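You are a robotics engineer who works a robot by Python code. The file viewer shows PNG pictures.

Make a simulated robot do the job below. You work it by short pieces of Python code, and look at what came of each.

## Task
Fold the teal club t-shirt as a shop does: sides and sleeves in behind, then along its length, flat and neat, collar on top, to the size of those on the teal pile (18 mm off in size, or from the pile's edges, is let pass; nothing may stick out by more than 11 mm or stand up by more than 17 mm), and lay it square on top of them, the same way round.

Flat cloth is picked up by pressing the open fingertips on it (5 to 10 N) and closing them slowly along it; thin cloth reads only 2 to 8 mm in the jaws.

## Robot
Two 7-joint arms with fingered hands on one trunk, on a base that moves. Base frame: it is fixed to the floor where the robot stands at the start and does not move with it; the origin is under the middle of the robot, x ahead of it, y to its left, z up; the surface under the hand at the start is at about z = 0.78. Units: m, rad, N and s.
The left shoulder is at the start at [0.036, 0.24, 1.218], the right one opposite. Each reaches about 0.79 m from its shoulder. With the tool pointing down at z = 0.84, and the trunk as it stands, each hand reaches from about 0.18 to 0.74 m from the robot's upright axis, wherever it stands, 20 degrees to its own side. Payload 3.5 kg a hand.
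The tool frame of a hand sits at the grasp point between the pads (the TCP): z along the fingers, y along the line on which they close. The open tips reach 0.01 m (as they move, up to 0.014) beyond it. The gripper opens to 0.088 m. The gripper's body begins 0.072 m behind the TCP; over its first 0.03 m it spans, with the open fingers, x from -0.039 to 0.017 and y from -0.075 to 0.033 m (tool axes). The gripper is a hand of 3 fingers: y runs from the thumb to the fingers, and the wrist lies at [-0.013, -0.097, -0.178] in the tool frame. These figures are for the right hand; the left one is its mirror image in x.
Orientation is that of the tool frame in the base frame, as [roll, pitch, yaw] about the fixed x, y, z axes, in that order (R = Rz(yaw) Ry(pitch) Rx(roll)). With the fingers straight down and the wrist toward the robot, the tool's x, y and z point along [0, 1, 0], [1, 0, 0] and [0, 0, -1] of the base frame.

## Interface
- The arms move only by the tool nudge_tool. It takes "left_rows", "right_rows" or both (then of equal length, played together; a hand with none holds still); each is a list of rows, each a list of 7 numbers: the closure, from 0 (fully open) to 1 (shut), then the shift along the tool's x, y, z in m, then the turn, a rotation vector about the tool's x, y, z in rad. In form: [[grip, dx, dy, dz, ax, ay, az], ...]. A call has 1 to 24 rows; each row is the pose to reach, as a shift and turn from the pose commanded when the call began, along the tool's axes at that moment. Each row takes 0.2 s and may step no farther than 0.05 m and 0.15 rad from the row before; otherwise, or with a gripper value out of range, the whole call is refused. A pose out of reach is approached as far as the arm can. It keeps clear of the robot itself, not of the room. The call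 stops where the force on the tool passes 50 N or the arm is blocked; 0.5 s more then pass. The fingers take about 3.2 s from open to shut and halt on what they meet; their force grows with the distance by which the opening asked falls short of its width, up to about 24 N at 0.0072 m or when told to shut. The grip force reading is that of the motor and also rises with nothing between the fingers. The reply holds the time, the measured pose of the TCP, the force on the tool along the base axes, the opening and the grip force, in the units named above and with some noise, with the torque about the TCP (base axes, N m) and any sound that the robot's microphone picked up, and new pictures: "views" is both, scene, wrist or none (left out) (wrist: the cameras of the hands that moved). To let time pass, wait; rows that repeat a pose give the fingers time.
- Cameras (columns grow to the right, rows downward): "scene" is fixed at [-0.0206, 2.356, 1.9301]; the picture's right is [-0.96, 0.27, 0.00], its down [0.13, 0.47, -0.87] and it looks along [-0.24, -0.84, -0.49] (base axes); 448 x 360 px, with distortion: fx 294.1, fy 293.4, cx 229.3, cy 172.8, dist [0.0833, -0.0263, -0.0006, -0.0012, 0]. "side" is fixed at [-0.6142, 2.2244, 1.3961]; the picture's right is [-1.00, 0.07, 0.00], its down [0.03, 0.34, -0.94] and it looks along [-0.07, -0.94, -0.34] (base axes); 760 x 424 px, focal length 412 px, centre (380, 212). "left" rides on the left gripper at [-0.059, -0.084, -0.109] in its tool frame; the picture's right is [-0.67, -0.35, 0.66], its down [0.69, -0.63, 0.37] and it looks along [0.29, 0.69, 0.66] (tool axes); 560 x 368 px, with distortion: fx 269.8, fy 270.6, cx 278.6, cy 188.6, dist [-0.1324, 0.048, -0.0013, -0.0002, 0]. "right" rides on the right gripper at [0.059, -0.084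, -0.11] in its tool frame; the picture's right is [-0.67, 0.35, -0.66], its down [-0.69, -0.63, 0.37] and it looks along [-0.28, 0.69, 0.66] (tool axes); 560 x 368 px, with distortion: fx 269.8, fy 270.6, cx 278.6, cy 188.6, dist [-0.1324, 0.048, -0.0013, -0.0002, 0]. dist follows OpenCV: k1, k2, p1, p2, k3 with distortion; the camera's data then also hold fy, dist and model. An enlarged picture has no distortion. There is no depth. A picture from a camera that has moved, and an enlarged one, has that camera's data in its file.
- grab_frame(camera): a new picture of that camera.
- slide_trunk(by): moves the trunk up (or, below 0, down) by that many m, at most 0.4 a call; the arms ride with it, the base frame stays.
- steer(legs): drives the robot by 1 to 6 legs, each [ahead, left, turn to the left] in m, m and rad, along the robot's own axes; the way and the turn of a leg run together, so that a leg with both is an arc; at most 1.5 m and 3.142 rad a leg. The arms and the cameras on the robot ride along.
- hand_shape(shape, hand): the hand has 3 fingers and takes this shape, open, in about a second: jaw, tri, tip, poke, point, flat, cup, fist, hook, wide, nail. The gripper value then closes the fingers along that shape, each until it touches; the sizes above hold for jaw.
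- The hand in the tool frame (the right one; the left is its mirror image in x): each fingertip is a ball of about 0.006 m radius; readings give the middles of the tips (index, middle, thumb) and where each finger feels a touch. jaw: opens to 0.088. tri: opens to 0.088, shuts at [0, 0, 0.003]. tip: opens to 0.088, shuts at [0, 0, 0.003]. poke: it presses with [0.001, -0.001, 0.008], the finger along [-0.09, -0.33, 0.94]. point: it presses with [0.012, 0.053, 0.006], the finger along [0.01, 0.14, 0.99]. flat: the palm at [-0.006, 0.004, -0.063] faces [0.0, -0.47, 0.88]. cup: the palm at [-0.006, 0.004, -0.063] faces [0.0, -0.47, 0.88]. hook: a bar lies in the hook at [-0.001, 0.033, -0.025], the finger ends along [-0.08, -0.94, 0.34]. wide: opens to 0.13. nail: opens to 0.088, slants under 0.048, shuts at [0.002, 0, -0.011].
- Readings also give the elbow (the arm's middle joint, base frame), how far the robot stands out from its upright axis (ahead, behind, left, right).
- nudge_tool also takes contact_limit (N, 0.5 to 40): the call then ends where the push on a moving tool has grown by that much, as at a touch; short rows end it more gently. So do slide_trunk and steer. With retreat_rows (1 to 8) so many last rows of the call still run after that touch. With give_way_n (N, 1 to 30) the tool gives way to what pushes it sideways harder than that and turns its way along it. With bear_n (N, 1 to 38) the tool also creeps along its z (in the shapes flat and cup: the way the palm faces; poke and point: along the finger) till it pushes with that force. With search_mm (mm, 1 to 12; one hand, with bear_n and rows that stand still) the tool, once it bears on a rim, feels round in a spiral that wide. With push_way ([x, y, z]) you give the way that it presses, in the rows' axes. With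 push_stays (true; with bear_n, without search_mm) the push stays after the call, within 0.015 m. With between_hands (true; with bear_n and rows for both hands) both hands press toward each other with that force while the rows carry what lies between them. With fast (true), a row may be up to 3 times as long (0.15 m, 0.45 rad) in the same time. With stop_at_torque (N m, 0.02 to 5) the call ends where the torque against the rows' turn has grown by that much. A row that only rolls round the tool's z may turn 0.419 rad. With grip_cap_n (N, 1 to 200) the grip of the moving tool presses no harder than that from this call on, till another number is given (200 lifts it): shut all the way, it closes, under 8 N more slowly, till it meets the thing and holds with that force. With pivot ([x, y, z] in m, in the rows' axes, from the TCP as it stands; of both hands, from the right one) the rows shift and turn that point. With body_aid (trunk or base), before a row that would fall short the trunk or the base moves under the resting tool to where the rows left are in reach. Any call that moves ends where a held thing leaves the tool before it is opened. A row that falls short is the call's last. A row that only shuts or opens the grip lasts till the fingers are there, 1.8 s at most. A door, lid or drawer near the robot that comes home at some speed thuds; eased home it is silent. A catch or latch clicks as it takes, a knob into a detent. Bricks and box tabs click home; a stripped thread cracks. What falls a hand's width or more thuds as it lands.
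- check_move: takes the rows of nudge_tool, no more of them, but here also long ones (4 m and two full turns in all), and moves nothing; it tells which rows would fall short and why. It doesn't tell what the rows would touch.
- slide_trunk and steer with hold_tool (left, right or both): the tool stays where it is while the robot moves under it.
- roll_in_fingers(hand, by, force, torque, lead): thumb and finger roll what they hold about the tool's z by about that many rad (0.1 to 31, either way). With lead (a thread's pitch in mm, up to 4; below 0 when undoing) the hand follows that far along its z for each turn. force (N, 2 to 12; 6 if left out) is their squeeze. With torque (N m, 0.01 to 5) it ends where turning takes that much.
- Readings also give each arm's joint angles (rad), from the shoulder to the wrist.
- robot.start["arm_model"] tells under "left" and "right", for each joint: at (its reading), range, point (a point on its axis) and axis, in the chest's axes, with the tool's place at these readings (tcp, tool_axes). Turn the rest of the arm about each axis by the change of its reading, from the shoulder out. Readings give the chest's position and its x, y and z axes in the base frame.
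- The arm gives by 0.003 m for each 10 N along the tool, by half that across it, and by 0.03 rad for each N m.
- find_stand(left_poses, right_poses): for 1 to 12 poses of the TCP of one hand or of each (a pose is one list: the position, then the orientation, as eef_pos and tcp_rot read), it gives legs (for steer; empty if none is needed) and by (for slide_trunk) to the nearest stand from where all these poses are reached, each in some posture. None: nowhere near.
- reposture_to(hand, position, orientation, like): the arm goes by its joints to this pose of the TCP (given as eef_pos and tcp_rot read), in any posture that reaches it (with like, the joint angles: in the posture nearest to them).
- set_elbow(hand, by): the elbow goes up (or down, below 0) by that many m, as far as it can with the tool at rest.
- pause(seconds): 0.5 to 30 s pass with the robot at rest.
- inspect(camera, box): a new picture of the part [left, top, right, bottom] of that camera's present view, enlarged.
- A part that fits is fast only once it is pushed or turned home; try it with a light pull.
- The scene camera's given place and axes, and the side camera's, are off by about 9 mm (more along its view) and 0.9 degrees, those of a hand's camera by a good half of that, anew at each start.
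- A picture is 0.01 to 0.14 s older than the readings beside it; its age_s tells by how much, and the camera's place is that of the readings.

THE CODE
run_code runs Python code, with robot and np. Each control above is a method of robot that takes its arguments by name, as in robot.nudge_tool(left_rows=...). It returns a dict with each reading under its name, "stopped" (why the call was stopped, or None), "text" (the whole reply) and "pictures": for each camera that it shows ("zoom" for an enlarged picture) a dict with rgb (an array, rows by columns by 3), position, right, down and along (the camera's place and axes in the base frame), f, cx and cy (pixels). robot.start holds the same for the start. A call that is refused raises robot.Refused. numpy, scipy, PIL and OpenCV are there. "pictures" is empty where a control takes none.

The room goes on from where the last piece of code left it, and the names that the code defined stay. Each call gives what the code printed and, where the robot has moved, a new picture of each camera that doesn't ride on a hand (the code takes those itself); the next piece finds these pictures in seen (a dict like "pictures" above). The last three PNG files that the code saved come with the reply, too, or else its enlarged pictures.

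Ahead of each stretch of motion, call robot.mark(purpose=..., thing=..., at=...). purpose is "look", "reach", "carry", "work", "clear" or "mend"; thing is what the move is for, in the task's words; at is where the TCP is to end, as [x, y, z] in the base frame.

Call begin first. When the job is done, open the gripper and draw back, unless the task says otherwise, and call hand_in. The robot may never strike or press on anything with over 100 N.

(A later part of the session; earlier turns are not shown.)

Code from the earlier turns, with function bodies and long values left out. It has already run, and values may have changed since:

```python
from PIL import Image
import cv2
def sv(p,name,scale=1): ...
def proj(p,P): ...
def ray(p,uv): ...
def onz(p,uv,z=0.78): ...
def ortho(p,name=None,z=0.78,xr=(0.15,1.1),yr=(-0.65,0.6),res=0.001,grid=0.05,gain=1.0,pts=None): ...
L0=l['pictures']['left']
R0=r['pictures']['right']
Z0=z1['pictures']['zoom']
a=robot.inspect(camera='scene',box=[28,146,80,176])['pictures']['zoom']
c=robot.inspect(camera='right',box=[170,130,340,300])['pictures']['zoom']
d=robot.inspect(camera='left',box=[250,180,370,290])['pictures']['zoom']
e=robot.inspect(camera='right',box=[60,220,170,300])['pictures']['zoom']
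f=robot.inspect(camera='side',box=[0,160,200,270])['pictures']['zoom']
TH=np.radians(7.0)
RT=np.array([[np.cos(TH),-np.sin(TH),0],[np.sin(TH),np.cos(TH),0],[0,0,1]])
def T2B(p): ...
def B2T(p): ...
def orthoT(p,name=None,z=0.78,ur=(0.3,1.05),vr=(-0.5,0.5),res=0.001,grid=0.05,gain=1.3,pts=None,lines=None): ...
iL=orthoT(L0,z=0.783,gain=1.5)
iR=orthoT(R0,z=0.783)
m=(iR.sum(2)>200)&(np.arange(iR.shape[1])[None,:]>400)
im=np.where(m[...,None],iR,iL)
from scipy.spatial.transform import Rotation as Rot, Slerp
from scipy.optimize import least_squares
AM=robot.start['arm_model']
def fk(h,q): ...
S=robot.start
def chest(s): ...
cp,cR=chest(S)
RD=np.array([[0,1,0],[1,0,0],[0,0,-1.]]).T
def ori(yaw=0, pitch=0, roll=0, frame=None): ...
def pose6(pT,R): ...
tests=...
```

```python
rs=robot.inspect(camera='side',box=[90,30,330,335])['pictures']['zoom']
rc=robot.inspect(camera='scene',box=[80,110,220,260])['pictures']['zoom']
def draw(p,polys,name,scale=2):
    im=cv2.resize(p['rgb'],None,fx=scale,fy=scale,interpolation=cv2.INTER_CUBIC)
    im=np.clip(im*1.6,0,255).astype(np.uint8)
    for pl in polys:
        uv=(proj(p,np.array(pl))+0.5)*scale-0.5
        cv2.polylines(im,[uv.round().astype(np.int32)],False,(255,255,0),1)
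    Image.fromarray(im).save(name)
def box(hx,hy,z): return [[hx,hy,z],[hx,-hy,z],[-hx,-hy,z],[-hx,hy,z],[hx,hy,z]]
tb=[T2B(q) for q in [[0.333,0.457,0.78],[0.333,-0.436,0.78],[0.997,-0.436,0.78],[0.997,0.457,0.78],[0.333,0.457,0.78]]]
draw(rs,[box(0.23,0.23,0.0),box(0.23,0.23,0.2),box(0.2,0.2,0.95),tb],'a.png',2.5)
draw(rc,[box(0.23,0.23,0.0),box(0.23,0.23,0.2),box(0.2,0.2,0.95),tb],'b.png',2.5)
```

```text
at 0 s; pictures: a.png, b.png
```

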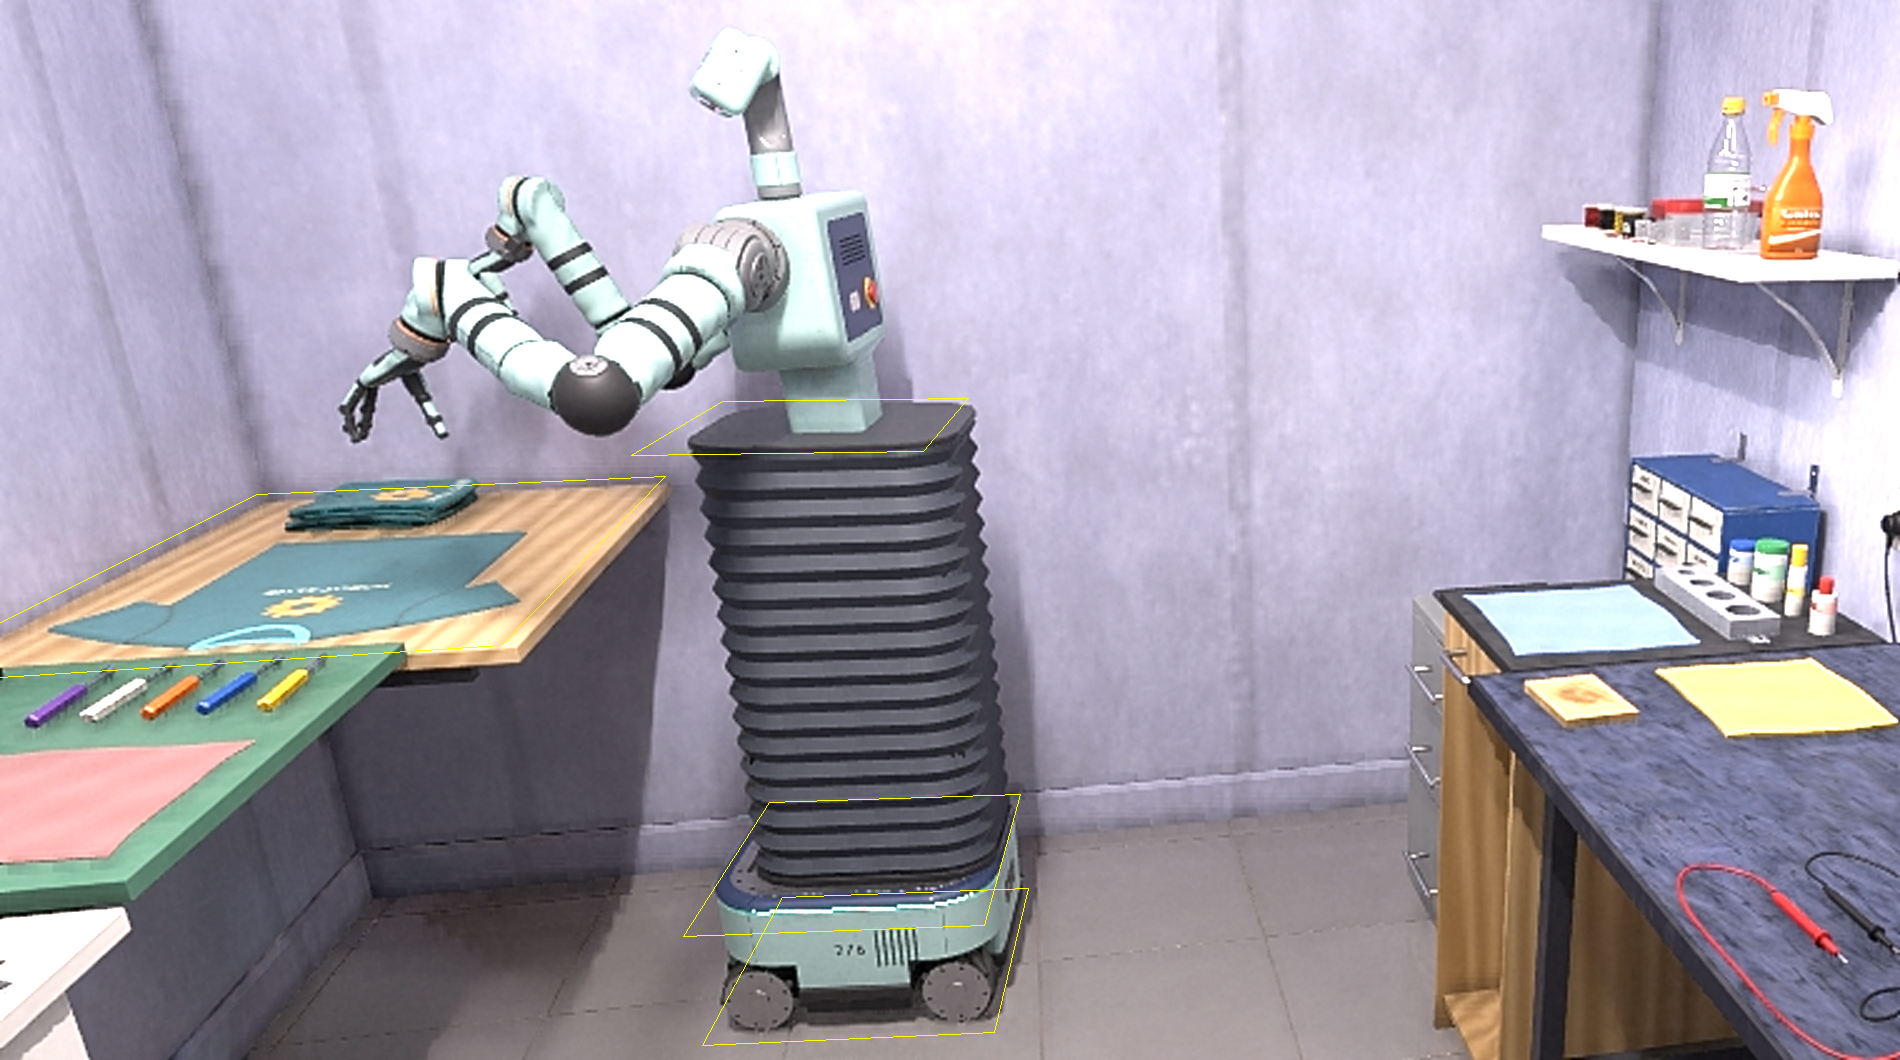

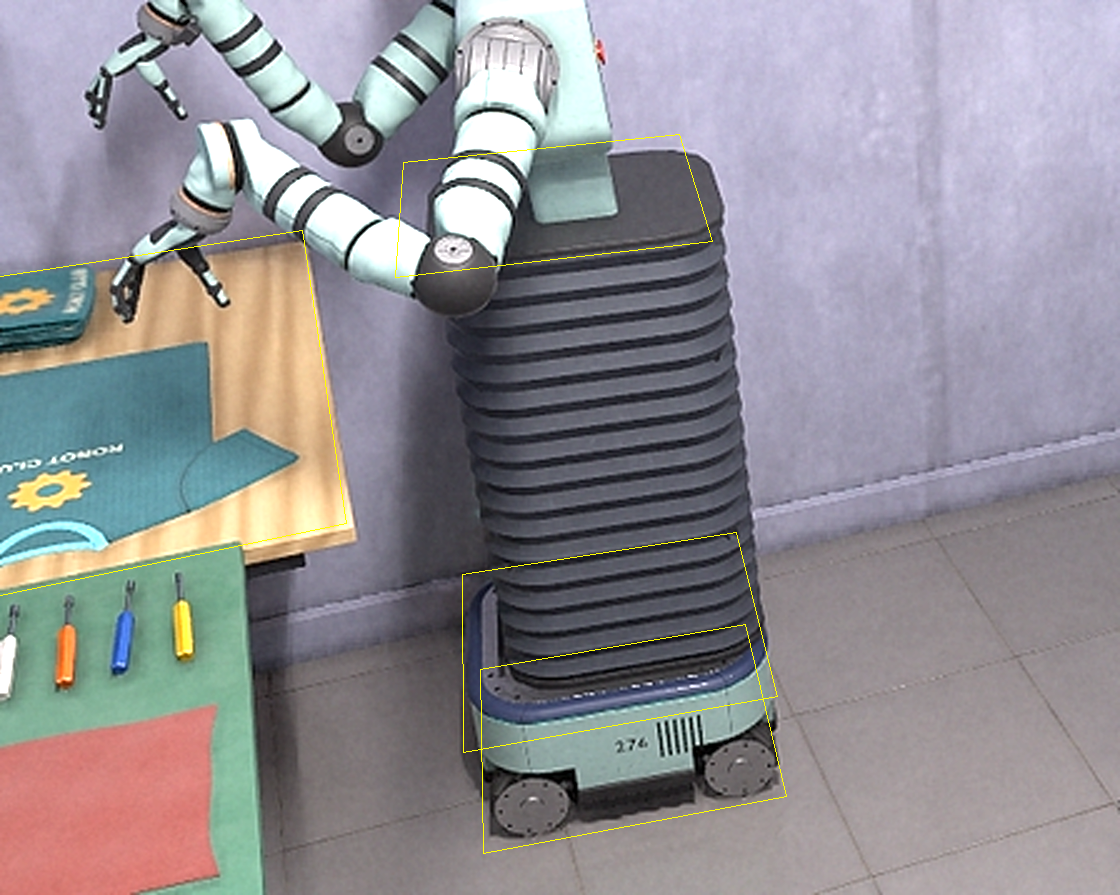

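```python
ST=dict(robot.start)
print(robot.check_move(right_rows=[[0,0,-0.1,0.3,0,0,0]])['text'])
# things on the green table
for nm,uv,z in [('disp base',(85,318),0.80),('disp base2',(85,295),0.80),('purple tip',(158,286),0.80),('yellow tip',(298,257),0.80),('green corner',(334,236),0.80)]:
    print(nm,B2T(onz(Z0,uv,z)).round(3))
def chest_at(u,v,hd=0,dz=0):
    Rz=RT@Rot.from_euler('z',hd,degrees=True).as_matrix()
    return T2B([u,v,0])+Rz@np.array([-0.005,0,1.2194+dz]), Rz@cR
rng=np.random.default_rng(0)
def ik(h,pB,RB,ch,q0,w=1e-3):
    cp_,cR_=ch; p=cR_.T@(pB-cp_); R=cR_.T@RB
    lo,hi=np.array(AM[h]['range']).T; lo=lo+0.03; hi=hi-0.03
    q0=np.clip(q0,lo+1e-3,hi-1e-3)
    def f(q):
        a,b,_=fk(h,q); return np.r_[a-p,0.3*Rot.from_matrix(b@R.T).as_rotvec(),w*(q-q0)]
    s=least_squares(f,q0,bounds=(lo,hi),xtol=1e-6,ftol=1e-8,max_nfev=60)
    return s.x,np.linalg.norm(s.fun[:6])
def fam(h,pT,R,ch,n=14):
    out=[]; lo,hi=np.array(AM[h]['range']).T
    for i in range(n):
        q,e=ik(h,T2B(pT),R,ch,rng.uniform(lo,hi)*0.7)
        if e<0.002:
            pts=B2T(fk(h,q)[2]@ch[1].T+ch[0]); out.append((q,pts[3],pts[5]))
    out.sort(key=lambda o:o[1][2])
    for q,e,w in out: print('  ',q.round(2),'elb',e.round(2),'wr',w.round(2))
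ch=chest_at(0.04,0.165)
for nm,h,p,R in [('Lg','left',[0.408,0.262,0.79],ori(-10)),('Rg','right',[0.50,-0.098,0.79],ori()),('Lh','left',[0.39,0.27,1.33],ori(-10,35)),('Rh','right',[0.39,-0.09,1.23],ori(0,35)),('Rf','right',[0.75,-0.09,0.84],ori(0,30))]:
    print(nm); fam(h,p,R,ch)
```

```text
every row is in reach
right fingertips at the last pose, as now bent (base frame): [[0.461, -0.083, 0.804], [0.462, -0.097, 0.803], [0.362, -0.088, 0.805]]
disp base [0.834 0.582 0.8  ]
disp base2 [0.844 0.51  0.8  ]
purple tip [0.731 0.531 0.8  ]
yellow tip [0.507 0.532 0.8  ]
green corner [0.445 0.486 0.8  ]
Lg
   [ 0.12  0.36 -0.68  2.01  0.37 -1.51  1.09] elb [0.11 0.49 0.93] wr [0.31 0.29 0.97]
   [ 0.18  0.44 -0.76  2.01  0.4  -1.52  1.21] elb [0.13 0.51 0.94] wr [0.31 0.29 0.97]
   [-0.21 -0.37 -0.19  1.99  0.12 -1.33  0.13] elb [0.03 0.29 0.94] wr [0.31 0.29 0.97]
   [-0.21 -0.37 -0.19  1.99  0.12 -1.33  0.13] elb [0.03 0.29 0.94] wr [0.31 0.29 0.97]
   [-0.21 -0.37 -0.19  1.99  0.12 -1.33  0.13] elb [0.03 0.29 0.94] wr [0.31 0.29 0.97]
   [ 0.26  0.52 -0.85  2.01  0.43 -1.52  1.33] elb [0.15 0.53 0.95] wr [0.31 0.29 0.97]
   [ 0.61  0.72 -1.25  2.03  0.52 -1.5   1.77] elb [0.24 0.56 1.02] wr [0.31 0.29 0.97]
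Rg
   [ 0.12  0.12  0.05  1.78  0.51 -1.41  0.42] elb [ 0.12 -0.11  0.92] wr [ 0.4  -0.11  0.97]
   [ 0.18 -0.17  0.31  1.79  0.4  -1.43  0.1 ] elb [ 0.13 -0.03  0.92] wr [ 0.4  -0.11  0.97]
   [ 0.12  0.22 -0.04  1.78  0.54 -1.39  0.52] elb [ 0.12 -0.14  0.93] wr [ 0.4  -0.11  0.97]
   [ 0.28 -0.37  0.56  1.79  2.65  1.41  2.18] elb [0.15 0.02 0.94] wr [ 0.4  -0.11  0.97]
   [ 0.18  0.53 -0.32  1.79  0.62 -1.31  0.86] elb [ 0.14 -0.22  0.96] wr [ 0.4  -0.11  0.97]
   [ 0.76  1.07 -1.31  1.81  0.59 -1.01  1.68] elb [ 0.25 -0.31  1.11] wr [ 0.4  -0.11  0.97]
   [ 1.05  1.09 -1.7   1.81  0.52 -0.92  1.96] elb [ 0.29 -0.29  1.16] wr [ 0.4  -0.11  0.97]
Lh
   [ 0.2   2.53  0.8   2.42  1.68 -1.01  1.97] elb [0.07 0.56 1.48] wr [0.21 0.31 1.42]
   [ 0.2   2.54  0.8   2.43 -2.    1.01 -1.71] elb [0.07 0.56 1.48] wr [0.21 0.31 1.42]
Rh
Rf
   [ 0.76  0.1   0.27  0.79  0.27 -0.35 -0.13] elb [ 0.3  -0.09  1.  ] wr [ 0.58 -0.1   0.95]
   [ 0.76  0.11  0.26  0.79  0.27 -0.35 -0.12] elb [ 0.3  -0.09  1.  ] wr [ 0.58 -0.1   0.95]
   [ 0.75  0.15  0.14  0.79  0.22 -0.34  0.05] elb [ 0.3  -0.1   1.01] wr [ 0.58 -0.1   0.95]
   [ 0.75  0.17  0.11  0.79  0.2  -0.34  0.1 ] elb [ 0.3  -0.1   1.01] wr [ 0.58 -0.1   0.95]
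   [ 0.75  0.23 -0.05  0.79  0.13 -0.33  0.33] elb [ 0.3  -0.11  1.01] wr [ 0.58 -0.1   0.95]
   [ 0.76  0.33 -0.28  0.79  0.02 -0.33  0.69] elb [ 0.3  -0.13  1.02] wr [ 0.58 -0.1   0.95]
   [ 0.79  0.4  -0.47  0.79 -0.06 -0.34  0.97] elb [ 0.31 -0.15  1.03] wr [ 0.58 -0.1   0.95]
   [ 0.88  0.52 -0.87  0.8   2.77  0.38 -1.82] elb [ 0.32 -0.17  1.05] wr [ 0.58 -0.1   0.95]
   [ 0.9   0.53 -0.93  0.8   2.76  0.39 -1.76] elb [ 0.32 -0.17  1.06] wr [ 0.58 -0.1   0.95]
   [ 0.9   0.54 -0.94  0.8   2.76  0.39 -1.74] elb [ 0.32 -0.17  1.06] wr [ 0.58 -0.1   0.95]
   [ 0.91  0.55 -0.99  0.8  -0.19 -0.4   1.65] elb [ 0.32 -0.17  1.06] wr [ 0.58 -0.1   0.95]
   [ 0.97  0.58 -1.16  0.8  -0.21 -0.42  1.84] elb [ 0.33 -0.18  1.07] wr [ 0.58 -0.1   0.95]
at 0 s; pictures: scene, side
```

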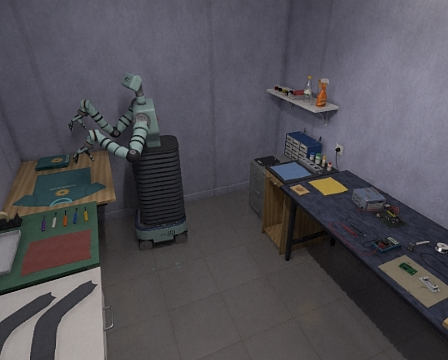

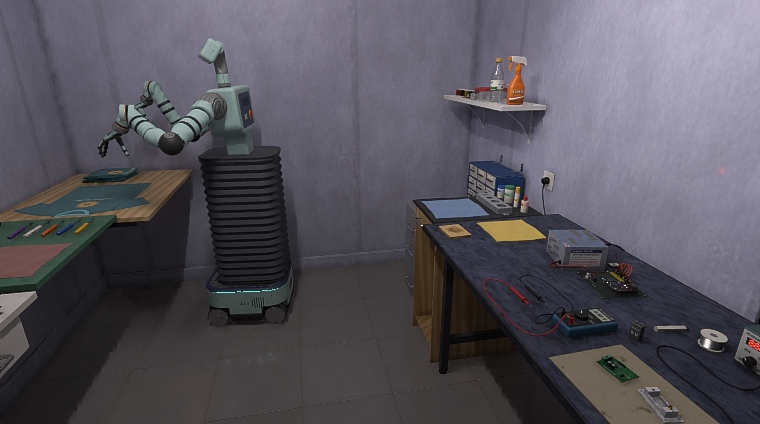

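```python
QN={'left':np.array([0.3,0.6,-0.4,1.9,0.6,-1.5,1.0]),'right':np.array([0.3,0.5,-0.3,1.8,0.6,-1.4,0.8])}
def best(h,pT,R,ch,q0=None):
    q,e=ik(h,T2B(pT),R,ch,QN[h] if q0 is None else q0,w=3e-3)
    q,e=ik(h,T2B(pT),R,ch,q,w=1e-4)
    pts=B2T(fk(h,q)[2]@ch[1].T+ch[0])
    return q,e,pts[3],pts[5]
for ub,dz in[(0.0,0),(0.04,0),(0.04,0.12)]:
    ch=chest_at(ub,0.16,0,dz); print('base',ub,dz)
    for pit in(40,55,70,85):
        for h,p,yw in[('left',[0.39,0.27,1.33],-10),('right',[0.39,-0.09,1.23],0)]:
            q,e,el,w=best(h,p,ori(yw,pit),ch); print('  ',pit,h,q.round(2),round(e,3),el.round(2),w.round(2))
```

```text
base 0.0 0
   40 left [ 1.44  0.79 -0.33  2.48  2.02 -2.83  2.37] 0.002 [0.33 0.52 1.25] [0.21 0.31 1.41]
   40 right [-1.12  2.    1.56  2.48  1.09 -1.27  1.87] 0.038 [ 0.08 -0.35  1.34] [ 0.24 -0.11  1.33]
   55 left [ 1.22 -0.17  0.    2.48  0.79 -2.65  1.06] 0.037 [0.31 0.28 1.11] [0.22 0.3  1.38]
   55 right [-1.12  2.02  1.3   2.48  0.47 -1.22  2.19] 0.066 [ 0.09 -0.35  1.34] [ 0.25 -0.12  1.27]
   70 left [ 0.91 -0.37 -0.11  2.48  0.09 -1.68  0.37] 0.06 [0.24 0.25 1.04] [0.24 0.28 1.32]
   70 right [ 0.12  0.77 -0.    2.48 -0.15 -0.78  1.22] 0.085 [ 0.08 -0.29  1.  ] [ 0.27 -0.14  1.16]
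   85 left [ 0.48 -0.37 -0.24  2.48 -0.05 -0.84  0.05] 0.054 [0.16 0.27 0.97] [0.26 0.28 1.24]
   85 right [-0.01  0.35 -0.01  2.48 -0.73 -0.35  1.15] 0.052 [ 0.04 -0.19  0.93] [ 0.25 -0.11  1.11]
base 0.04 0
   40 left [ 1.63  0.9  -0.41  2.48  2.26 -2.83  2.57] 0.024 [0.35 0.53 1.31] [0.22 0.31 1.43]
   40 right [-1.    1.93  1.57  2.48  1.32 -1.28  1.73] 0.069 [ 0.1  -0.36  1.34] [ 0.26 -0.12  1.36]
   55 left [ 1.34 -0.37  0.01  2.48  0.67 -2.83  1.02] 0.061 [0.32 0.22 1.13] [0.23 0.28 1.4 ]
   55 right [-1.12  1.89  1.39  2.48  0.59 -1.02  1.97] 0.102 [ 0.1  -0.36  1.33] [ 0.28 -0.14  1.3 ]
   70 left [ 1.02 -0.37 -0.26  2.48 -0.02 -1.92  0.56] 0.088 [0.29 0.24 1.06] [0.24 0.25 1.34]
   70 right [-1.12  2.21  0.7   2.48 -0.21 -1.87  2.94] 0.098 [ 0.18 -0.33  1.33] [ 0.28 -0.14  1.15]
   85 left [ 0.4  -0.37 -0.45  2.48 -0.4  -0.77  0.24] 0.085 [0.18 0.27 0.96] [0.27 0.25 1.23]
   85 right [-0.15  0.13  0.07  2.48  2.64  0.01 -2.46] 0.079 [ 0.03 -0.12  0.92] [ 0.27 -0.12  1.08]
base 0.04 0.12
   40 left [ 0.91 -0.37 -0.22  2.48  0.61 -2.77  1.07] 0.079 [0.28 0.25 1.16] [0.26 0.26 1.45]
   40 right [-1.12  2.17  0.8   2.48  0.14 -1.24  2.51] 0.088 [ 0.17 -0.34  1.45] [ 0.28 -0.14  1.29]
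   55 left [ 0.38 -0.37 -0.59  2.48 -0.3  -1.56  0.5 ] 0.099 [0.17 0.27 1.08] [0.25 0.23 1.35]
   55 right [-0.34  0.25  0.01  2.48  0.11 -0.39  0.36] 0.086 [-0.03 -0.16  1.06] [ 0.24 -0.13  1.17]
   70 left [-0.23 -0.37 -0.6   2.48 -0.28 -0.42 -0.08] 0.083 [0.02 0.27 1.07] [0.25 0.26 1.25]
   70 right [-0.46 -0.    0.01  2.48  1.43 -0.14 -1.26] 0.047 [-0.06 -0.08  1.06] [ 0.22 -0.11  1.15]
   85 left [-0.36 -0.37 -0.48  2.48  1.39 -0.25 -1.68] 0.048 [-0.01  0.27  1.07] [0.24 0.29 1.21]
   85 right [-0.5  -0.09  0.    2.48 -0.79  0.31  0.69] 0.005 [-0.06 -0.05  1.07] [ 0.21 -0.1   1.14]
at 0 s; pictures: none, as the robot has not moved
```

```python
def simpath(h,path,ch,q0,show=1):
    q=np.array(q0); rows=[]
    for i,(p,R) in enumerate(path):
        q,e=ik(h,T2B(p),R,ch,q,w=2e-3)
        pts=B2T(fk(h,q)[2]@ch[1].T+ch[0]); rows.append((q,e,pts[3]))
        if show and i%show==0: print('  ',h[0],np.round(p,2),q.round(2),round(e,3),pts[3].round(2))
    return rows
def dense(keys,n=4):
    out=[]
    for (p0,a0),(p1,a1) in zip(keys[:-1],keys[1:]):
        for t in np.linspace(0,1,n+1)[1:]:
            out.append((np.array(p0)*(1-t)+np.array(p1)*t, ori(*(np.array(a0)*(1-t)+np.array(a1)*t))))
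    return out
for ub in(-0.05,-0.09):
    ch=chest_at(ub,0.15); print('base',ub)
    kl=[([0.46,0.29,1.02],(0,0)),([0.41,0.262,0.79],(0,0)),([0.48,0.262,1.05],(0,10)),([0.44,0.27,1.3],(0,30)),([0.38,0.27,1.33],(0,30)),([0.58,0.27,1.12],(0,25))]
    kr=[([0.5,-0.02,1.1],(0,0)),([0.51,-0.098,0.79],(0,0)),([0.48,-0.098,0.95],(0,5)),([0.44,-0.09,1.2],(0,20)),([0.38,-0.09,1.23],(0,20)),([0.58,-0.09,1.02],(0,20))]
    simpath('left',dense(kl),ch,S['left_joint angles'],2); simpath('right',dense(kr),ch,S['right_joint angles'],2)
```

```text
base -0.05
   l [0.45 0.28 0.96] [ 0.69  0.52 -0.54  1.96  1.04 -2.05  1.51] 0.0 [0.19 0.5  1.02]
   l [0.42 0.27 0.85] [ 0.53  0.52 -0.74  1.85  0.69 -1.68  1.46] 0.0 [0.15 0.5  0.99]
   l [0.43 0.26 0.86] [ 0.54  0.5  -0.75  1.86  0.64 -1.67  1.47] 0.0 [0.15 0.5  0.99]
   l [0.46 0.26 0.99] [ 0.72  0.49 -0.57  1.97  0.9  -2.    1.52] 0.0 [0.2  0.49 1.02]
   l [0.47 0.26 1.11] [ 0.92  0.46 -0.42  2.06  1.14 -2.33  1.64] 0.0 [0.24 0.47 1.07]
   l [0.45 0.27 1.24] [ 1.16  0.51 -0.34  2.15  1.48 -2.68  1.92] 0.0 [0.28 0.46 1.14]
   l [0.43 0.27 1.31] [ 1.39  0.71 -0.41  2.17  1.77 -2.74  2.16] 0.0 [0.28 0.49 1.22]
   l [0.4  0.27 1.32] [ 1.53  0.86 -0.51  2.24  1.95 -2.71  2.32] 0.0 [0.27 0.52 1.27]
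   l [0.43 0.27 1.28] [ 1.35  0.76 -0.48  2.2   1.64 -2.57  2.08] 0.0 [0.28 0.51 1.21]
   l [0.53 0.27 1.17] [ 1.15  0.72 -0.63  1.93  1.01 -1.9   1.6 ] 0.0 [0.26 0.51 1.15]
   r [ 0.5  -0.04  1.02] [ 0.75  0.08  0.08  1.79  0.82 -2.26  0.94] 0.0 [ 0.2  -0.09  1.  ]
   r [ 0.51 -0.08  0.87] [ 0.49  0.23 -0.07  1.58  0.62 -1.59  0.68] 0.0 [ 0.14 -0.14  0.96]
   r [ 0.5  -0.1   0.83] [ 0.43  0.27 -0.09  1.53  0.58 -1.41  0.61] 0.0 [ 0.12 -0.16  0.96]
   r [ 0.49 -0.1   0.91] [ 0.43  0.26 -0.01  1.79  0.69 -1.7   0.7 ] 0.0 [ 0.12 -0.16  0.96]
   r [ 0.47 -0.1   1.01] [ 0.52  0.22  0.09  2.03  0.85 -2.07  0.84] 0.0 [ 0.15 -0.14  0.97]
   r [ 0.45 -0.09  1.14] [ 0.79  0.08  0.27  2.21  1.07 -2.6   1.02] 0.0 [ 0.21 -0.09  1.01]
   r [ 0.43 -0.09  1.21] [ 0.9   0.57  0.06  2.27  1.73 -2.82  1.74] 0.0 [ 0.23 -0.21  1.08]
   r [ 0.4  -0.09  1.22] [ 0.93  0.81 -0.01  2.36  1.93 -2.75  1.94] 0.0 [ 0.22 -0.27  1.12]
   r [ 0.43 -0.09  1.18] [ 0.8   0.68 -0.03  2.29  1.48 -2.45  1.55] 0.0 [ 0.21 -0.25  1.07]
   r [ 0.53 -0.09  1.07] [ 0.69  0.63 -0.21  1.92  0.88 -1.7   1.07] 0.0 [ 0.19 -0.24  1.04]
base -0.09
   l [0.45 0.28 0.96] [ 0.76  0.5  -0.53  1.79  1.   -1.93  1.4 ] 0.0 [0.17 0.49 1.03]
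   l [0.42 0.27 0.85] [ 0.61  0.47 -0.71  1.69  0.69 -1.59  1.36] 0.0 [0.13 0.49 1.  ]
   l [0.43 0.26 0.86] [ 0.62  0.46 -0.72  1.7   0.65 -1.58  1.38] 0.0 [0.13 0.49 1.  ]
   l [0.46 0.26 0.99] [ 0.79  0.47 -0.56  1.81  0.86 -1.87  1.41] 0.0 [0.18 0.48 1.03]
   l [0.47 0.26 1.11] [ 0.97  0.47 -0.43  1.9   1.04 -2.14  1.5 ] 0.0 [0.21 0.47 1.08]
   l [0.45 0.27 1.24] [ 1.17  0.47 -0.31  2.    1.22 -2.42  1.62] 0.0 [0.24 0.45 1.13]
   l [0.43 0.27 1.31] [ 1.31  0.5  -0.26  2.04  1.44 -2.65  1.8 ] 0.0 [0.25 0.45 1.18]
   l [0.4  0.27 1.32] [ 1.41  0.67 -0.37  2.11  1.73 -2.74  2.09] 0.0 [0.25 0.48 1.22]
   l [0.43 0.27 1.28] [ 1.31  0.69 -0.44  2.06  1.41 -2.4   1.82] 0.0 [0.24 0.5  1.2 ]
   l [0.53 0.27 1.17] [ 1.18  0.66 -0.61  1.75  0.93 -1.76  1.45] 0.0 [0.23 0.5  1.15]
   r [ 0.5  -0.04  1.02] [ 0.84  0.13  0.07  1.6   0.77 -2.1   0.88] 0.0 [ 0.18 -0.1   1.02]
   r [ 0.51 -0.08  0.87] [ 0.61  0.24 -0.06  1.38  0.6  -1.49  0.64] 0.0 [ 0.13 -0.14  0.98]
   r [ 0.5  -0.1   0.83] [ 0.55  0.27 -0.08  1.33  0.57 -1.32  0.57] 0.0 [ 0.12 -0.15  0.97]
   r [ 0.49 -0.1   0.91] [ 0.54  0.27 -0.01  1.61  0.66 -1.61  0.66] 0.0 [ 0.12 -0.15  0.97]
   r [ 0.47 -0.1   1.01] [ 0.61  0.24  0.08  1.86  0.8  -1.95  0.78] 0.0 [ 0.13 -0.15  0.98]
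   r [ 0.45 -0.09  1.14] [ 0.82  0.18  0.21  2.05  0.97 -2.37  0.93] 0.0 [ 0.18 -0.12  1.02]
   r [ 0.43 -0.09  1.21] [ 1.02  0.03  0.37  2.13  1.09 -2.75  1.03] 0.0 [ 0.21 -0.06  1.06]
   r [ 0.4  -0.09  1.22] [ 1.22 -0.26  0.63  2.23  0.8  -2.83  0.69] 0.0 [0.21 0.03 1.1 ]
   r [ 0.43 -0.09  1.18] [ 1.04 -0.22  0.55  2.15  0.62 -2.44  0.5 ] 0.0 [0.19 0.01 1.06]
   r [ 0.53 -0.09  1.07] [ 0.82 -0.04  0.38  1.75  0.45 -1.72  0.35] 0.0 [ 0.17 -0.06  1.01]
at 0 s; pictures: none, as the robot has not moved
```

```python
def upd(r,quiet=False):
    for k,v in r.items():
        if k not in('pictures',): ST[k]=v
    if not quiet: status(r)
    return r
def cur(h): return np.array(ST[h+'_eef_pos'],float), Rot.from_euler('xyz',ST[h+'_tcp_rot']).as_matrix()
def ang(R):
    M=RT.T@R@RD.T; y,p,r=Rot.from_matrix(M).as_euler('ZYX',degrees=True); return np.array([y,-p,r])
def status(r=None):
    print('t',ST['time_s'],'stopped:',ST.get('stopped'))
    for h in('left','right'):
        p,R=cur(h)
        print(' ',h[0],B2T(p).round(4),ang(R).round(1),'F',B2T(ST[h+'_ft_force']).round(1),'gap',ST[h+'_finger_gap'],'gf',ST[h+'_finger_force'],'elb',B2T(ST[h+'_elbow']).round(2),'q',np.round(ST[h+'_joint angles'],2))
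    x,y,hd=ST['robot x, y, heading']; print('  base',B2T([x,y,0])[:2].round(3),round(np.degrees(hd-TH),1),'trunk',ST['trunk travel left (down, up)'])
def leg_to(u,v,hd):
    x,y,h0=ST['robot x, y, heading']; d=T2B([u,v,0])[:2]-[x,y]
    d=np.array([[np.cos(h0),np.sin(h0)],[-np.sin(h0),np.cos(h0)]])@d
    th=TH+np.radians(hd)-h0
    V=np.eye(2) if abs(th)<1e-4 else np.array([[np.sin(th)/th,-(1-np.cos(th))/th],[(1-np.cos(th))/th,np.sin(th)/th]])
    a=np.linalg.solve(V,d); return [float(a[0]),float(a[1]),float(th)]
def mkrows(h,wps):
    # wps: list of (grip, pT, (yaw,pitch,roll))
    p0,R0=cur(h); rows=[]
    for g,p,a in wps:
        R=ori(*a); d=R0.T@(T2B(p)-p0); rv=Rot.from_matrix(R0.T@R).as_rotvec()
        rows.append([float(g)]+list(map(float,d))+list(map(float,rv)))
    return rows
GR={'left':0.0,'right':0.0}
def here(h): p,R=cur(h); return B2T(p),ang(R)
def line(h,keys,n):
    # keys: (grip,p,ang) waypoints after the present pose; n rows, evenly along the way, smooth
    p0,a0=here(h); K=[(GR[h],p0,a0)]+[(g,np.array(p,float),np.array(a,float)) for g,p,a in keys]
    X=np.array([np.r_[g,p,a] for g,p,a in K])
    d=np.maximum(np.linalg.norm(np.diff(X[:,1:4],axis=0),axis=1),np.linalg.norm(np.diff(X[:,4:],axis=0),axis=1)*np.pi/180/3)+1e-6
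    s=np.r_[0,np.cumsum(d)]; ts=np.linspace(0,s[-1],n+1)[1:]
    from scipy.interpolate import PchipInterpolator
    Y=PchipInterpolator(s,X)(ts)
    return [(float(np.clip(y[0],0,1)),y[1:4],y[4:]) for y in Y]
def go(L=None,R=None,check=False,quiet=False,**kw):
    a={}
    if L is not None: a['left_rows']=mkrows('left',L)
    if R is not None: a['right_rows']=mkrows('right',R)
    if check:
        r=robot.check_move(**a); print(r['text']); return r
    r=robot.nudge_tool(**a,**kw)
    if L is not None: GR['left']=L[-1][0]
    if R is not None: GR['right']=R[-1][0]
    return upd(r,quiet)
def mark(purpose,thing,pT): robot.mark(purpose=purpose,thing=thing,at=[float(x) for x in T2B(pT)])
mark('reach','teal club t-shirt (near cuff and hem corner)',[0.41,0.262,0.79])
r=upd(robot.steer(legs=[leg_to(-0.07,0.15,0)],hold_tool='both'))
print(r['text'])
```

```text
t 4.1 stopped: None
  l [0.4711 0.2876 1.0254] [-7.2 -0.  -0.1] F [-0.4 -1.7  0.4] gap 0.0877 gf 0.0 elb [0.21 0.52 1.09] q [ 0.92  0.66 -0.56  1.84  1.27 -1.94  1.39]
  r [ 0.4974 -0.1531  1.105 ] [-7.2 -0.1  0.1] F [ 0.1 -0.4 -1.3] gap 0.0877 gf 0.1 elb [ 0.23 -0.12  1.06] q [ 0.95  0.21  0.37  1.72  1.   -2.55  0.97]
  base [-0.068  0.148] 0.0 trunk [-0.295, 0.16]
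time_s: 4.1
left_eef_pos: [0.4325, 0.3429, 1.0254]
left_tcp_rot: [3.142, 0.002, 1.567]
left_ft_force: [-0.2, -1.7, 0.4]
left_torque: [0.16, 0.09, 0.03]
left_finger_gap: 0.0877
left_finger_force: 0.0
left_shape: jaw
left_fingertips: [[-0.0049, 0.0487, 0.002], [0.0094, 0.0496, 0.0025], [0.0004, -0.0504, 0.0012]]
left_joint angles: [0.916, 0.663, -0.562, 1.841, 1.274, -1.943, 1.393]
left_elbow: [0.148, 0.542, 1.087]
right_eef_pos: [0.5123, -0.0913, 1.105]
right_tcp_rot: [-3.14, -0.002, 1.567]
right_ft_force: [0.1, -0.4, -1.3]
right_torque: [-0.04, 0.08, -0.08]
right_finger_gap: 0.0877
right_finger_force: 0.1
right_shape: jaw
right_fingertips: [[0.0051, 0.0495, 0.0019], [-0.0095, 0.0499, 0.0025], [-0.0007, -0.0503, 0.0016]]
right_joint angles: [0.951, 0.206, 0.368, 1.719, 1.0, -2.55, 0.974]
right_elbow: [0.24, -0.09, 1.056]
trunk travel left (down, up): [-0.295, 0.16]
robot x, y, heading: [-0.0855, 0.1389, 0.123]
stands out: [0.63, 0.26, 0.45, 0.36]
chest position: [-0.0918, 0.1375, 1.2194]
chest axes: [[0.9903, 0.1186, -0.0721], [-0.1189, 0.9929, 0.0003], [0.0716, 0.0083, 0.9974]]
at 4 s; pictures: scene, side
```

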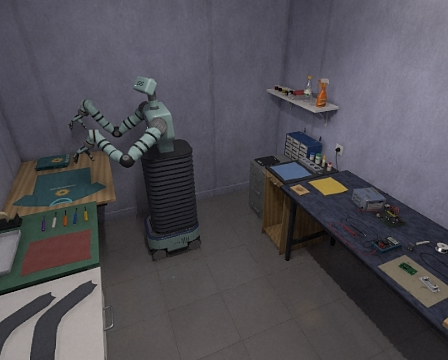

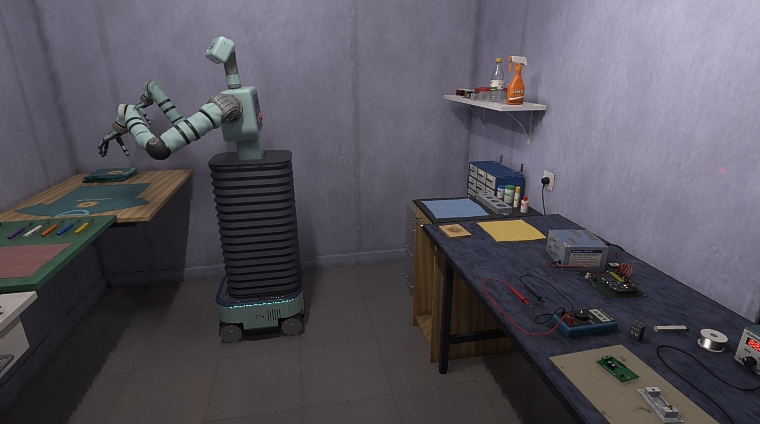

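```python
L=line('left',[(0.55,[0.410,0.262,0.825],(0,0,0))],10)
R=line('right',[(0.55,[0.508,-0.096,0.825],(0,0,0))],10)
r=go(L,R,views='wrist')
print(ST['left_fingertips'],ST['right_fingertips'])
def tips(h): p,R=cur(h); return B2T(np.array(ST[h+'_fingertips'])@R.T+p)
def cams():
    return robot.grab_frame(camera='left')['pictures']['left'],robot.grab_frame(camera='right')['pictures']['right']
PL,PR=cams()
print(tips('left').round(4),tips('right').round(4))
def two(a,b,name,scale=1.5,gain=1.4):
    im=np.concatenate([a['rgb'],b['rgb']],1); im=cv2.resize(im,None,fx=scale,fy=scale,interpolation=cv2.INTER_CUBIC)
    Image.fromarray(np.clip(im*gain,0,255).astype(np.uint8)).save(name)
two(PL,PR,'a.png')
orthoT(PL,'b.png',z=0.782,ur=(0.33,0.62),vr=(0.12,0.42),res=0.0005,grid=0.02,pts=tips('left'),gain=1.6)
orthoT(PR,'c.png',z=0.782,ur=(0.42,0.70),vr=(-0.24,0.06),res=0.0005,grid=0.02,pts=tips('right'),gain=1.6)
```

```text
t 7.3 stopped: None
  l [0.4093 0.2623 0.8265] [-0.3  0.  -0.1] F [-0.7 -1.4 -0.9] gap 0.0398 gf 0.0 elb [0.13 0.5  0.99] q [ 0.56  0.52 -0.81  1.78  0.65 -1.59  1.48]
  r [ 0.5072 -0.0964  0.8266] [0.  0.  0.1] F [1.5 0.3 0.5] gap 0.0398 gf 0.1 elb [ 0.13 -0.15  0.97] q [ 0.51  0.24 -0.05  1.4   0.56 -1.38  0.56]
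  base [-0.068  0.148] 0.0 trunk [-0.295, 0.16]
[[-0.0056, 0.0251, 0.0031], [0.0086, 0.0258, 0.0026], [-0.0004, -0.0265, 0.0024]] [[0.0051, 0.0253, 0.0035], [-0.009, 0.0259, 0.0033], [-0.0001, -0.0263, 0.0019]]
[[0.4344 0.2565 0.8234]
 [0.4352 0.2707 0.8239]
 [0.3828 0.262  0.8241]] [[ 0.5325 -0.0913  0.8231]
 [ 0.5331 -0.1054  0.8233]
 [ 0.4809 -0.0965  0.8247]]
at 7 s; pictures: scene, side, a.png, b.png, c.png
```

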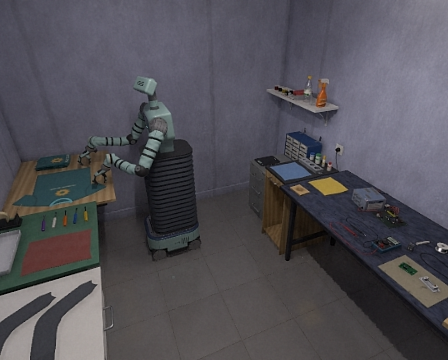

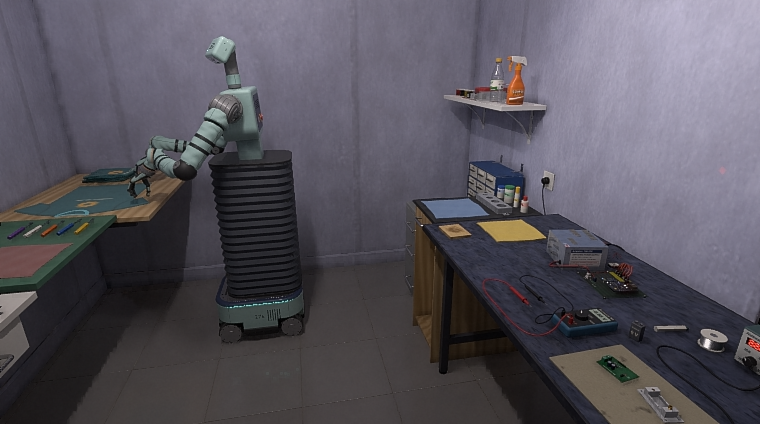

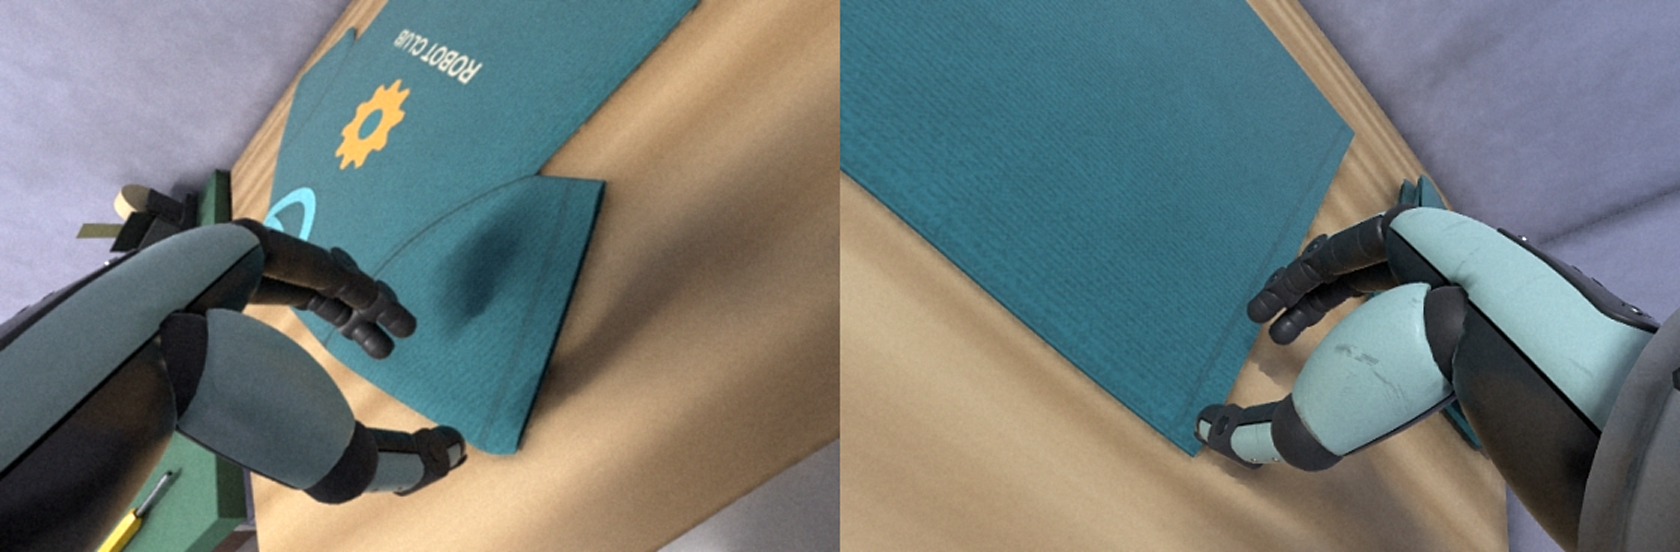

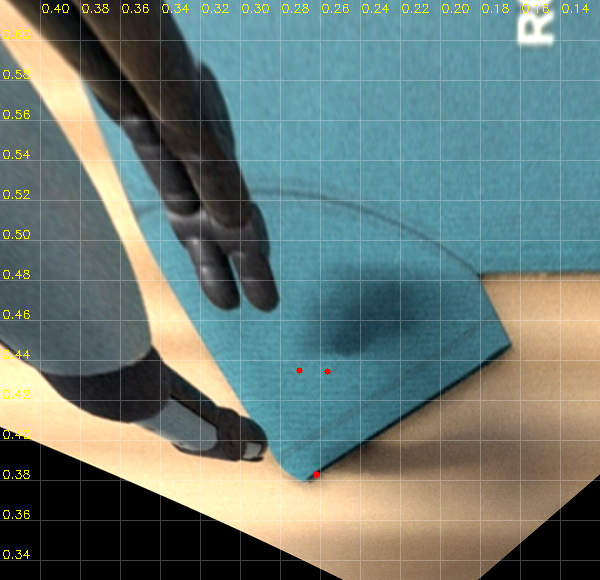

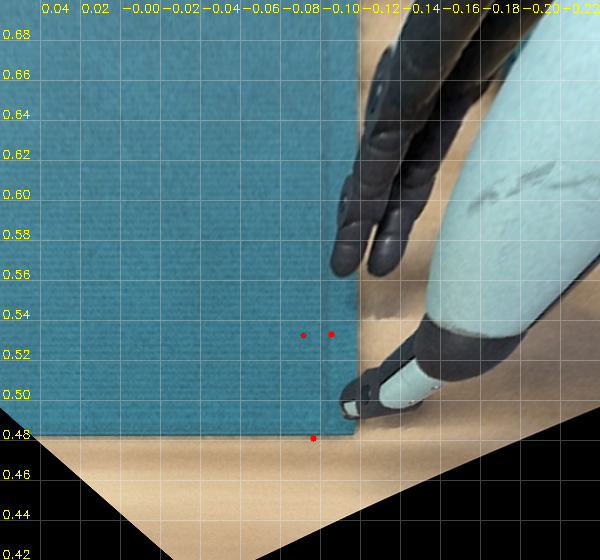

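```python
L=line('left',[(0.55,[0.4135,0.264,0.795],(0,0,0))],3)
R=line('right',[(0.55,[0.513,-0.097,0.795],(0,0,0))],3)
r=go(L,R)
def hold(h,n,g=None): 
    return [[GR[h] if g is None else g,0,0,0,0,0,0] for i in range(n)]
r=upd(robot.nudge_tool(left_rows=hold('left',3),right_rows=hold('right',3),bear_n=7))
print(r['text'])
print(tips('left').round(4),tips('right').round(4))
PL,PR=cams(); two(PL,PR,'a.png')
```

```text
t 8.4 stopped: None
  l [0.4132 0.2641 0.795 ] [ 0.2 -0.1 -0.1] F [-0.8 -0.5  0. ] gap 0.0398 gf 0.1 elb [0.13 0.5  0.99] q [ 0.56  0.52 -0.86  1.69  0.58 -1.47  1.47]
  r [ 0.5131 -0.0962  0.7955] [0.  0.  0.2] F [2.  0.7 0.5] gap 0.0398 gf 0.0 elb [ 0.13 -0.15  0.97] q [ 0.52  0.24 -0.08  1.28  0.52 -1.24  0.52]
  base [-0.068  0.148] 0.0 trunk [-0.295, 0.16]
t 9.5 stopped: None
  l [0.4135 0.2642 0.7916] [ 0.3  0.3 -0.1] F [-1.6 -0.   6.1] gap 0.0398 gf 0.1 elb [0.13 0.5  0.99] q [ 0.56  0.51 -0.87  1.67  0.56 -1.45  1.47]
  r [ 0.5126 -0.0966  0.7913] [-0.1  0.4  0.1] F [ 2.1 -0.2  6. ] gap 0.0402 gf 0.1 elb [ 0.13 -0.15  0.97] q [ 0.52  0.24 -0.09  1.26  0.51 -1.21  0.52]
  base [-0.068  0.148] 0.0 trunk [-0.295, 0.16]
time_s: 9.5
left_eef_pos: [0.3782, 0.3126, 0.7916]
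left_tcp_rot: [3.136, 0.002, 1.698]
left_ft_force: [-1.6, -0.2, 6.1]
left_mean force: [-1.16, -0.81, 3.34]
left_torque: [0.13, -0.33, -0.04]
left_finger_gap: 0.0398
left_finger_force: 0.1
left_shape: jaw
left_fingertips: [[-0.0056, 0.0251, 0.0031], [0.0091, 0.0251, 0.0025], [-0.0004, -0.0265, 0.0024]]
left_joint angles: [0.562, 0.513, -0.866, 1.669, 0.564, -1.449, 1.47]
left_elbow: [0.072, 0.511, 0.989]
right_eef_pos: [0.5206, -0.0334, 0.7913]
right_tcp_rot: [3.135, -0.002, 1.691]
right_ft_force: [2.1, 0.1, 6.0]
right_mean force: [2.24, 0.49, 3.41]
right_torque: [-0.28, 0.1, -0.13]
right_finger_gap: 0.0402
right_finger_force: 0.1
right_shape: jaw
right_fingertips: [[0.0051, 0.0253, 0.0035], [-0.009, 0.0259, 0.0033], [-0.0001, -0.0263, 0.0019]]
right_joint angles: [0.522, 0.243, -0.087, 1.258, 0.51, -1.213, 0.517]
right_elbow: [0.146, -0.129, 0.967]
left joints allow a turn about the tool's z of: [2.618, -1.396]
right joints allow a turn about the tool's z of: [1.571, -1.222]
trunk travel left (down, up): [-0.295, 0.16]
robot x, y, heading: [-0.0855, 0.1389, 0.123]
stands out: [0.64, 0.26, 0.43, 0.35]
chest position: [-0.0944, 0.1374, 1.2197]
chest axes: [[0.9905, 0.1186, -0.0697], [-0.1188, 0.9929, 0.0], [0.0692, 0.0083, 0.9976]]
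[[0.4386 0.2587 0.7887]
 [0.4385 0.2734 0.7892]
 [0.387  0.2636 0.7891]] [[ 0.538  -0.0915  0.788 ]
 [ 0.5386 -0.1056  0.7882]
 [ 0.4864 -0.0966  0.7892]]
at 10 s; pictures: scene, side, a.png
```

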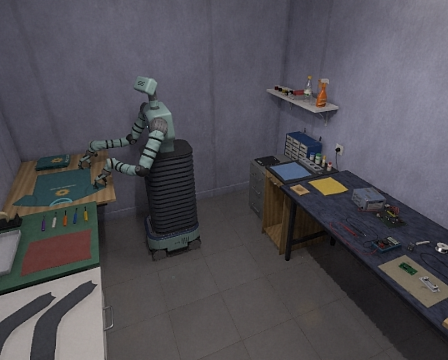

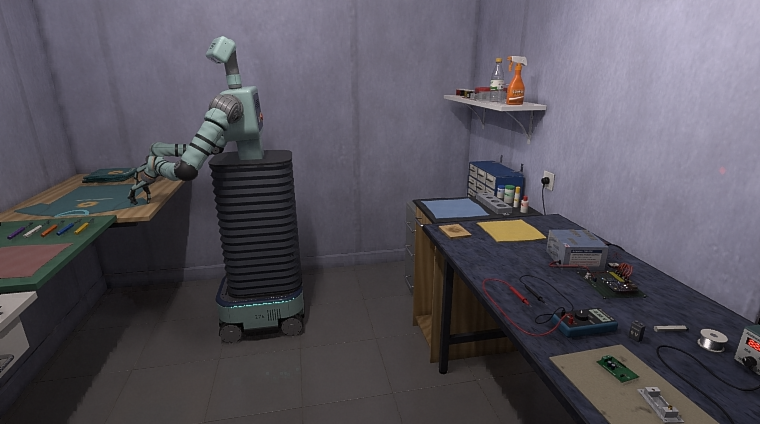

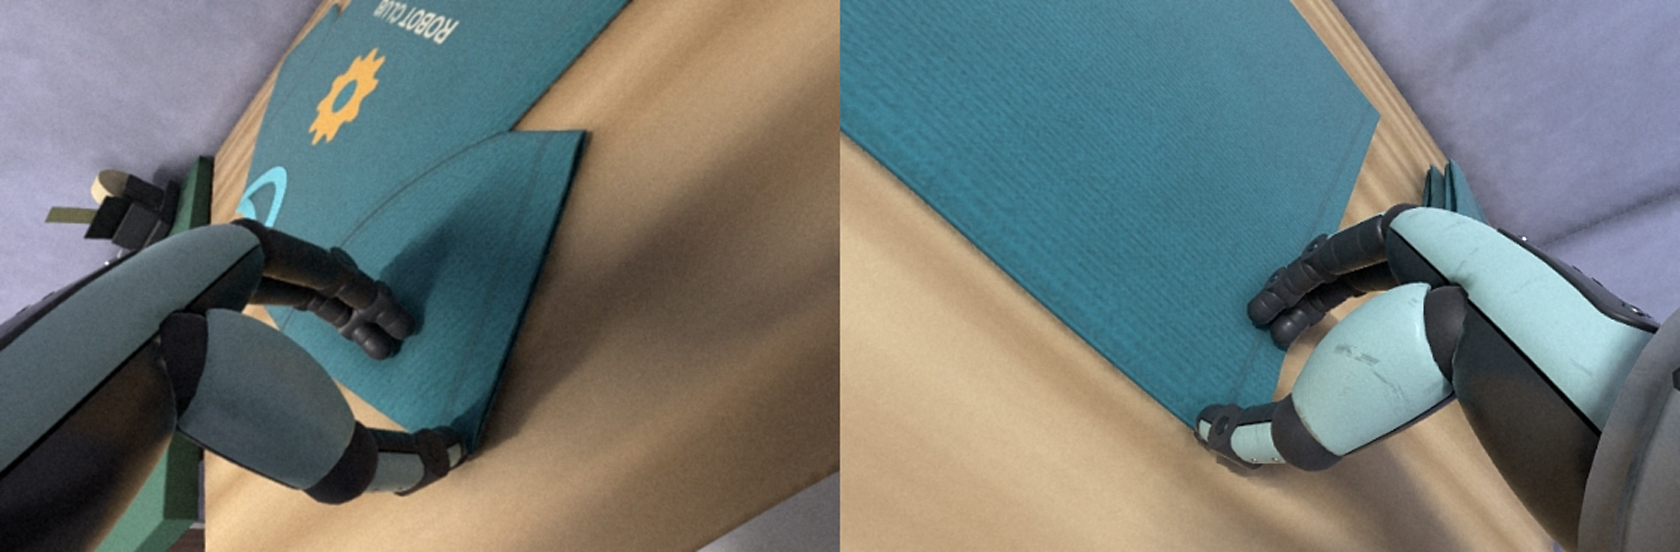

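```python
rows=[[float(g),0,0,0,0,0,0] for g in list(np.linspace(0.55,1,11)[1:])+[1,1]]
r=upd(robot.nudge_tool(left_rows=rows,right_rows=rows,bear_n=7)); GR['left']=GR['right']=1.0
print({k:v for k,v in r.items() if 'touch' in k or 'tips' in k})
PL,PR=cams(); two(PL,PR,'a.png')
def zoomtips(name):
    a=robot.inspect(camera='left',box=[190,150,400,330])['pictures']['zoom']; b=robot.inspect(camera='right',box=[160,150,370,330])['pictures']['zoom']
    two(a,b,name,1.5,1.6)
zoomtips('b.png')
```

```text
t 14.4 stopped: None
  l [0.4137 0.2649 0.7908] [ 0.3  0.2 -0.2] F [ 1.1 -0.1  8.5] gap 0.004 gf 24.5 elb [0.13 0.5  0.99] q [ 0.56  0.51 -0.86  1.66  0.56 -1.44  1.47]
  r [ 0.5128 -0.096   0.7906] [ 0.   0.3 -0.3] F [2.6 1.1 6.5] gap 0.0061 gf 24.0 elb [ 0.13 -0.15  0.97] q [ 0.52  0.24 -0.09  1.25  0.5  -1.21  0.52]
  base [-0.068  0.148] 0.0 trunk [-0.295, 0.16]
{'left_fingertips': [[-0.0067, 0.0064, 0.0015], [0.0084, 0.0052, 0.0022], [-0.0007, -0.0049, 0.0008]], 'right_fingertips': [[0.0031, 0.008, 0.0017], [-0.0091, 0.0084, 0.0012], [-0.0004, -0.0033, 0.0011]]}
at 14 s; pictures: scene, side, a.png, b.png
```

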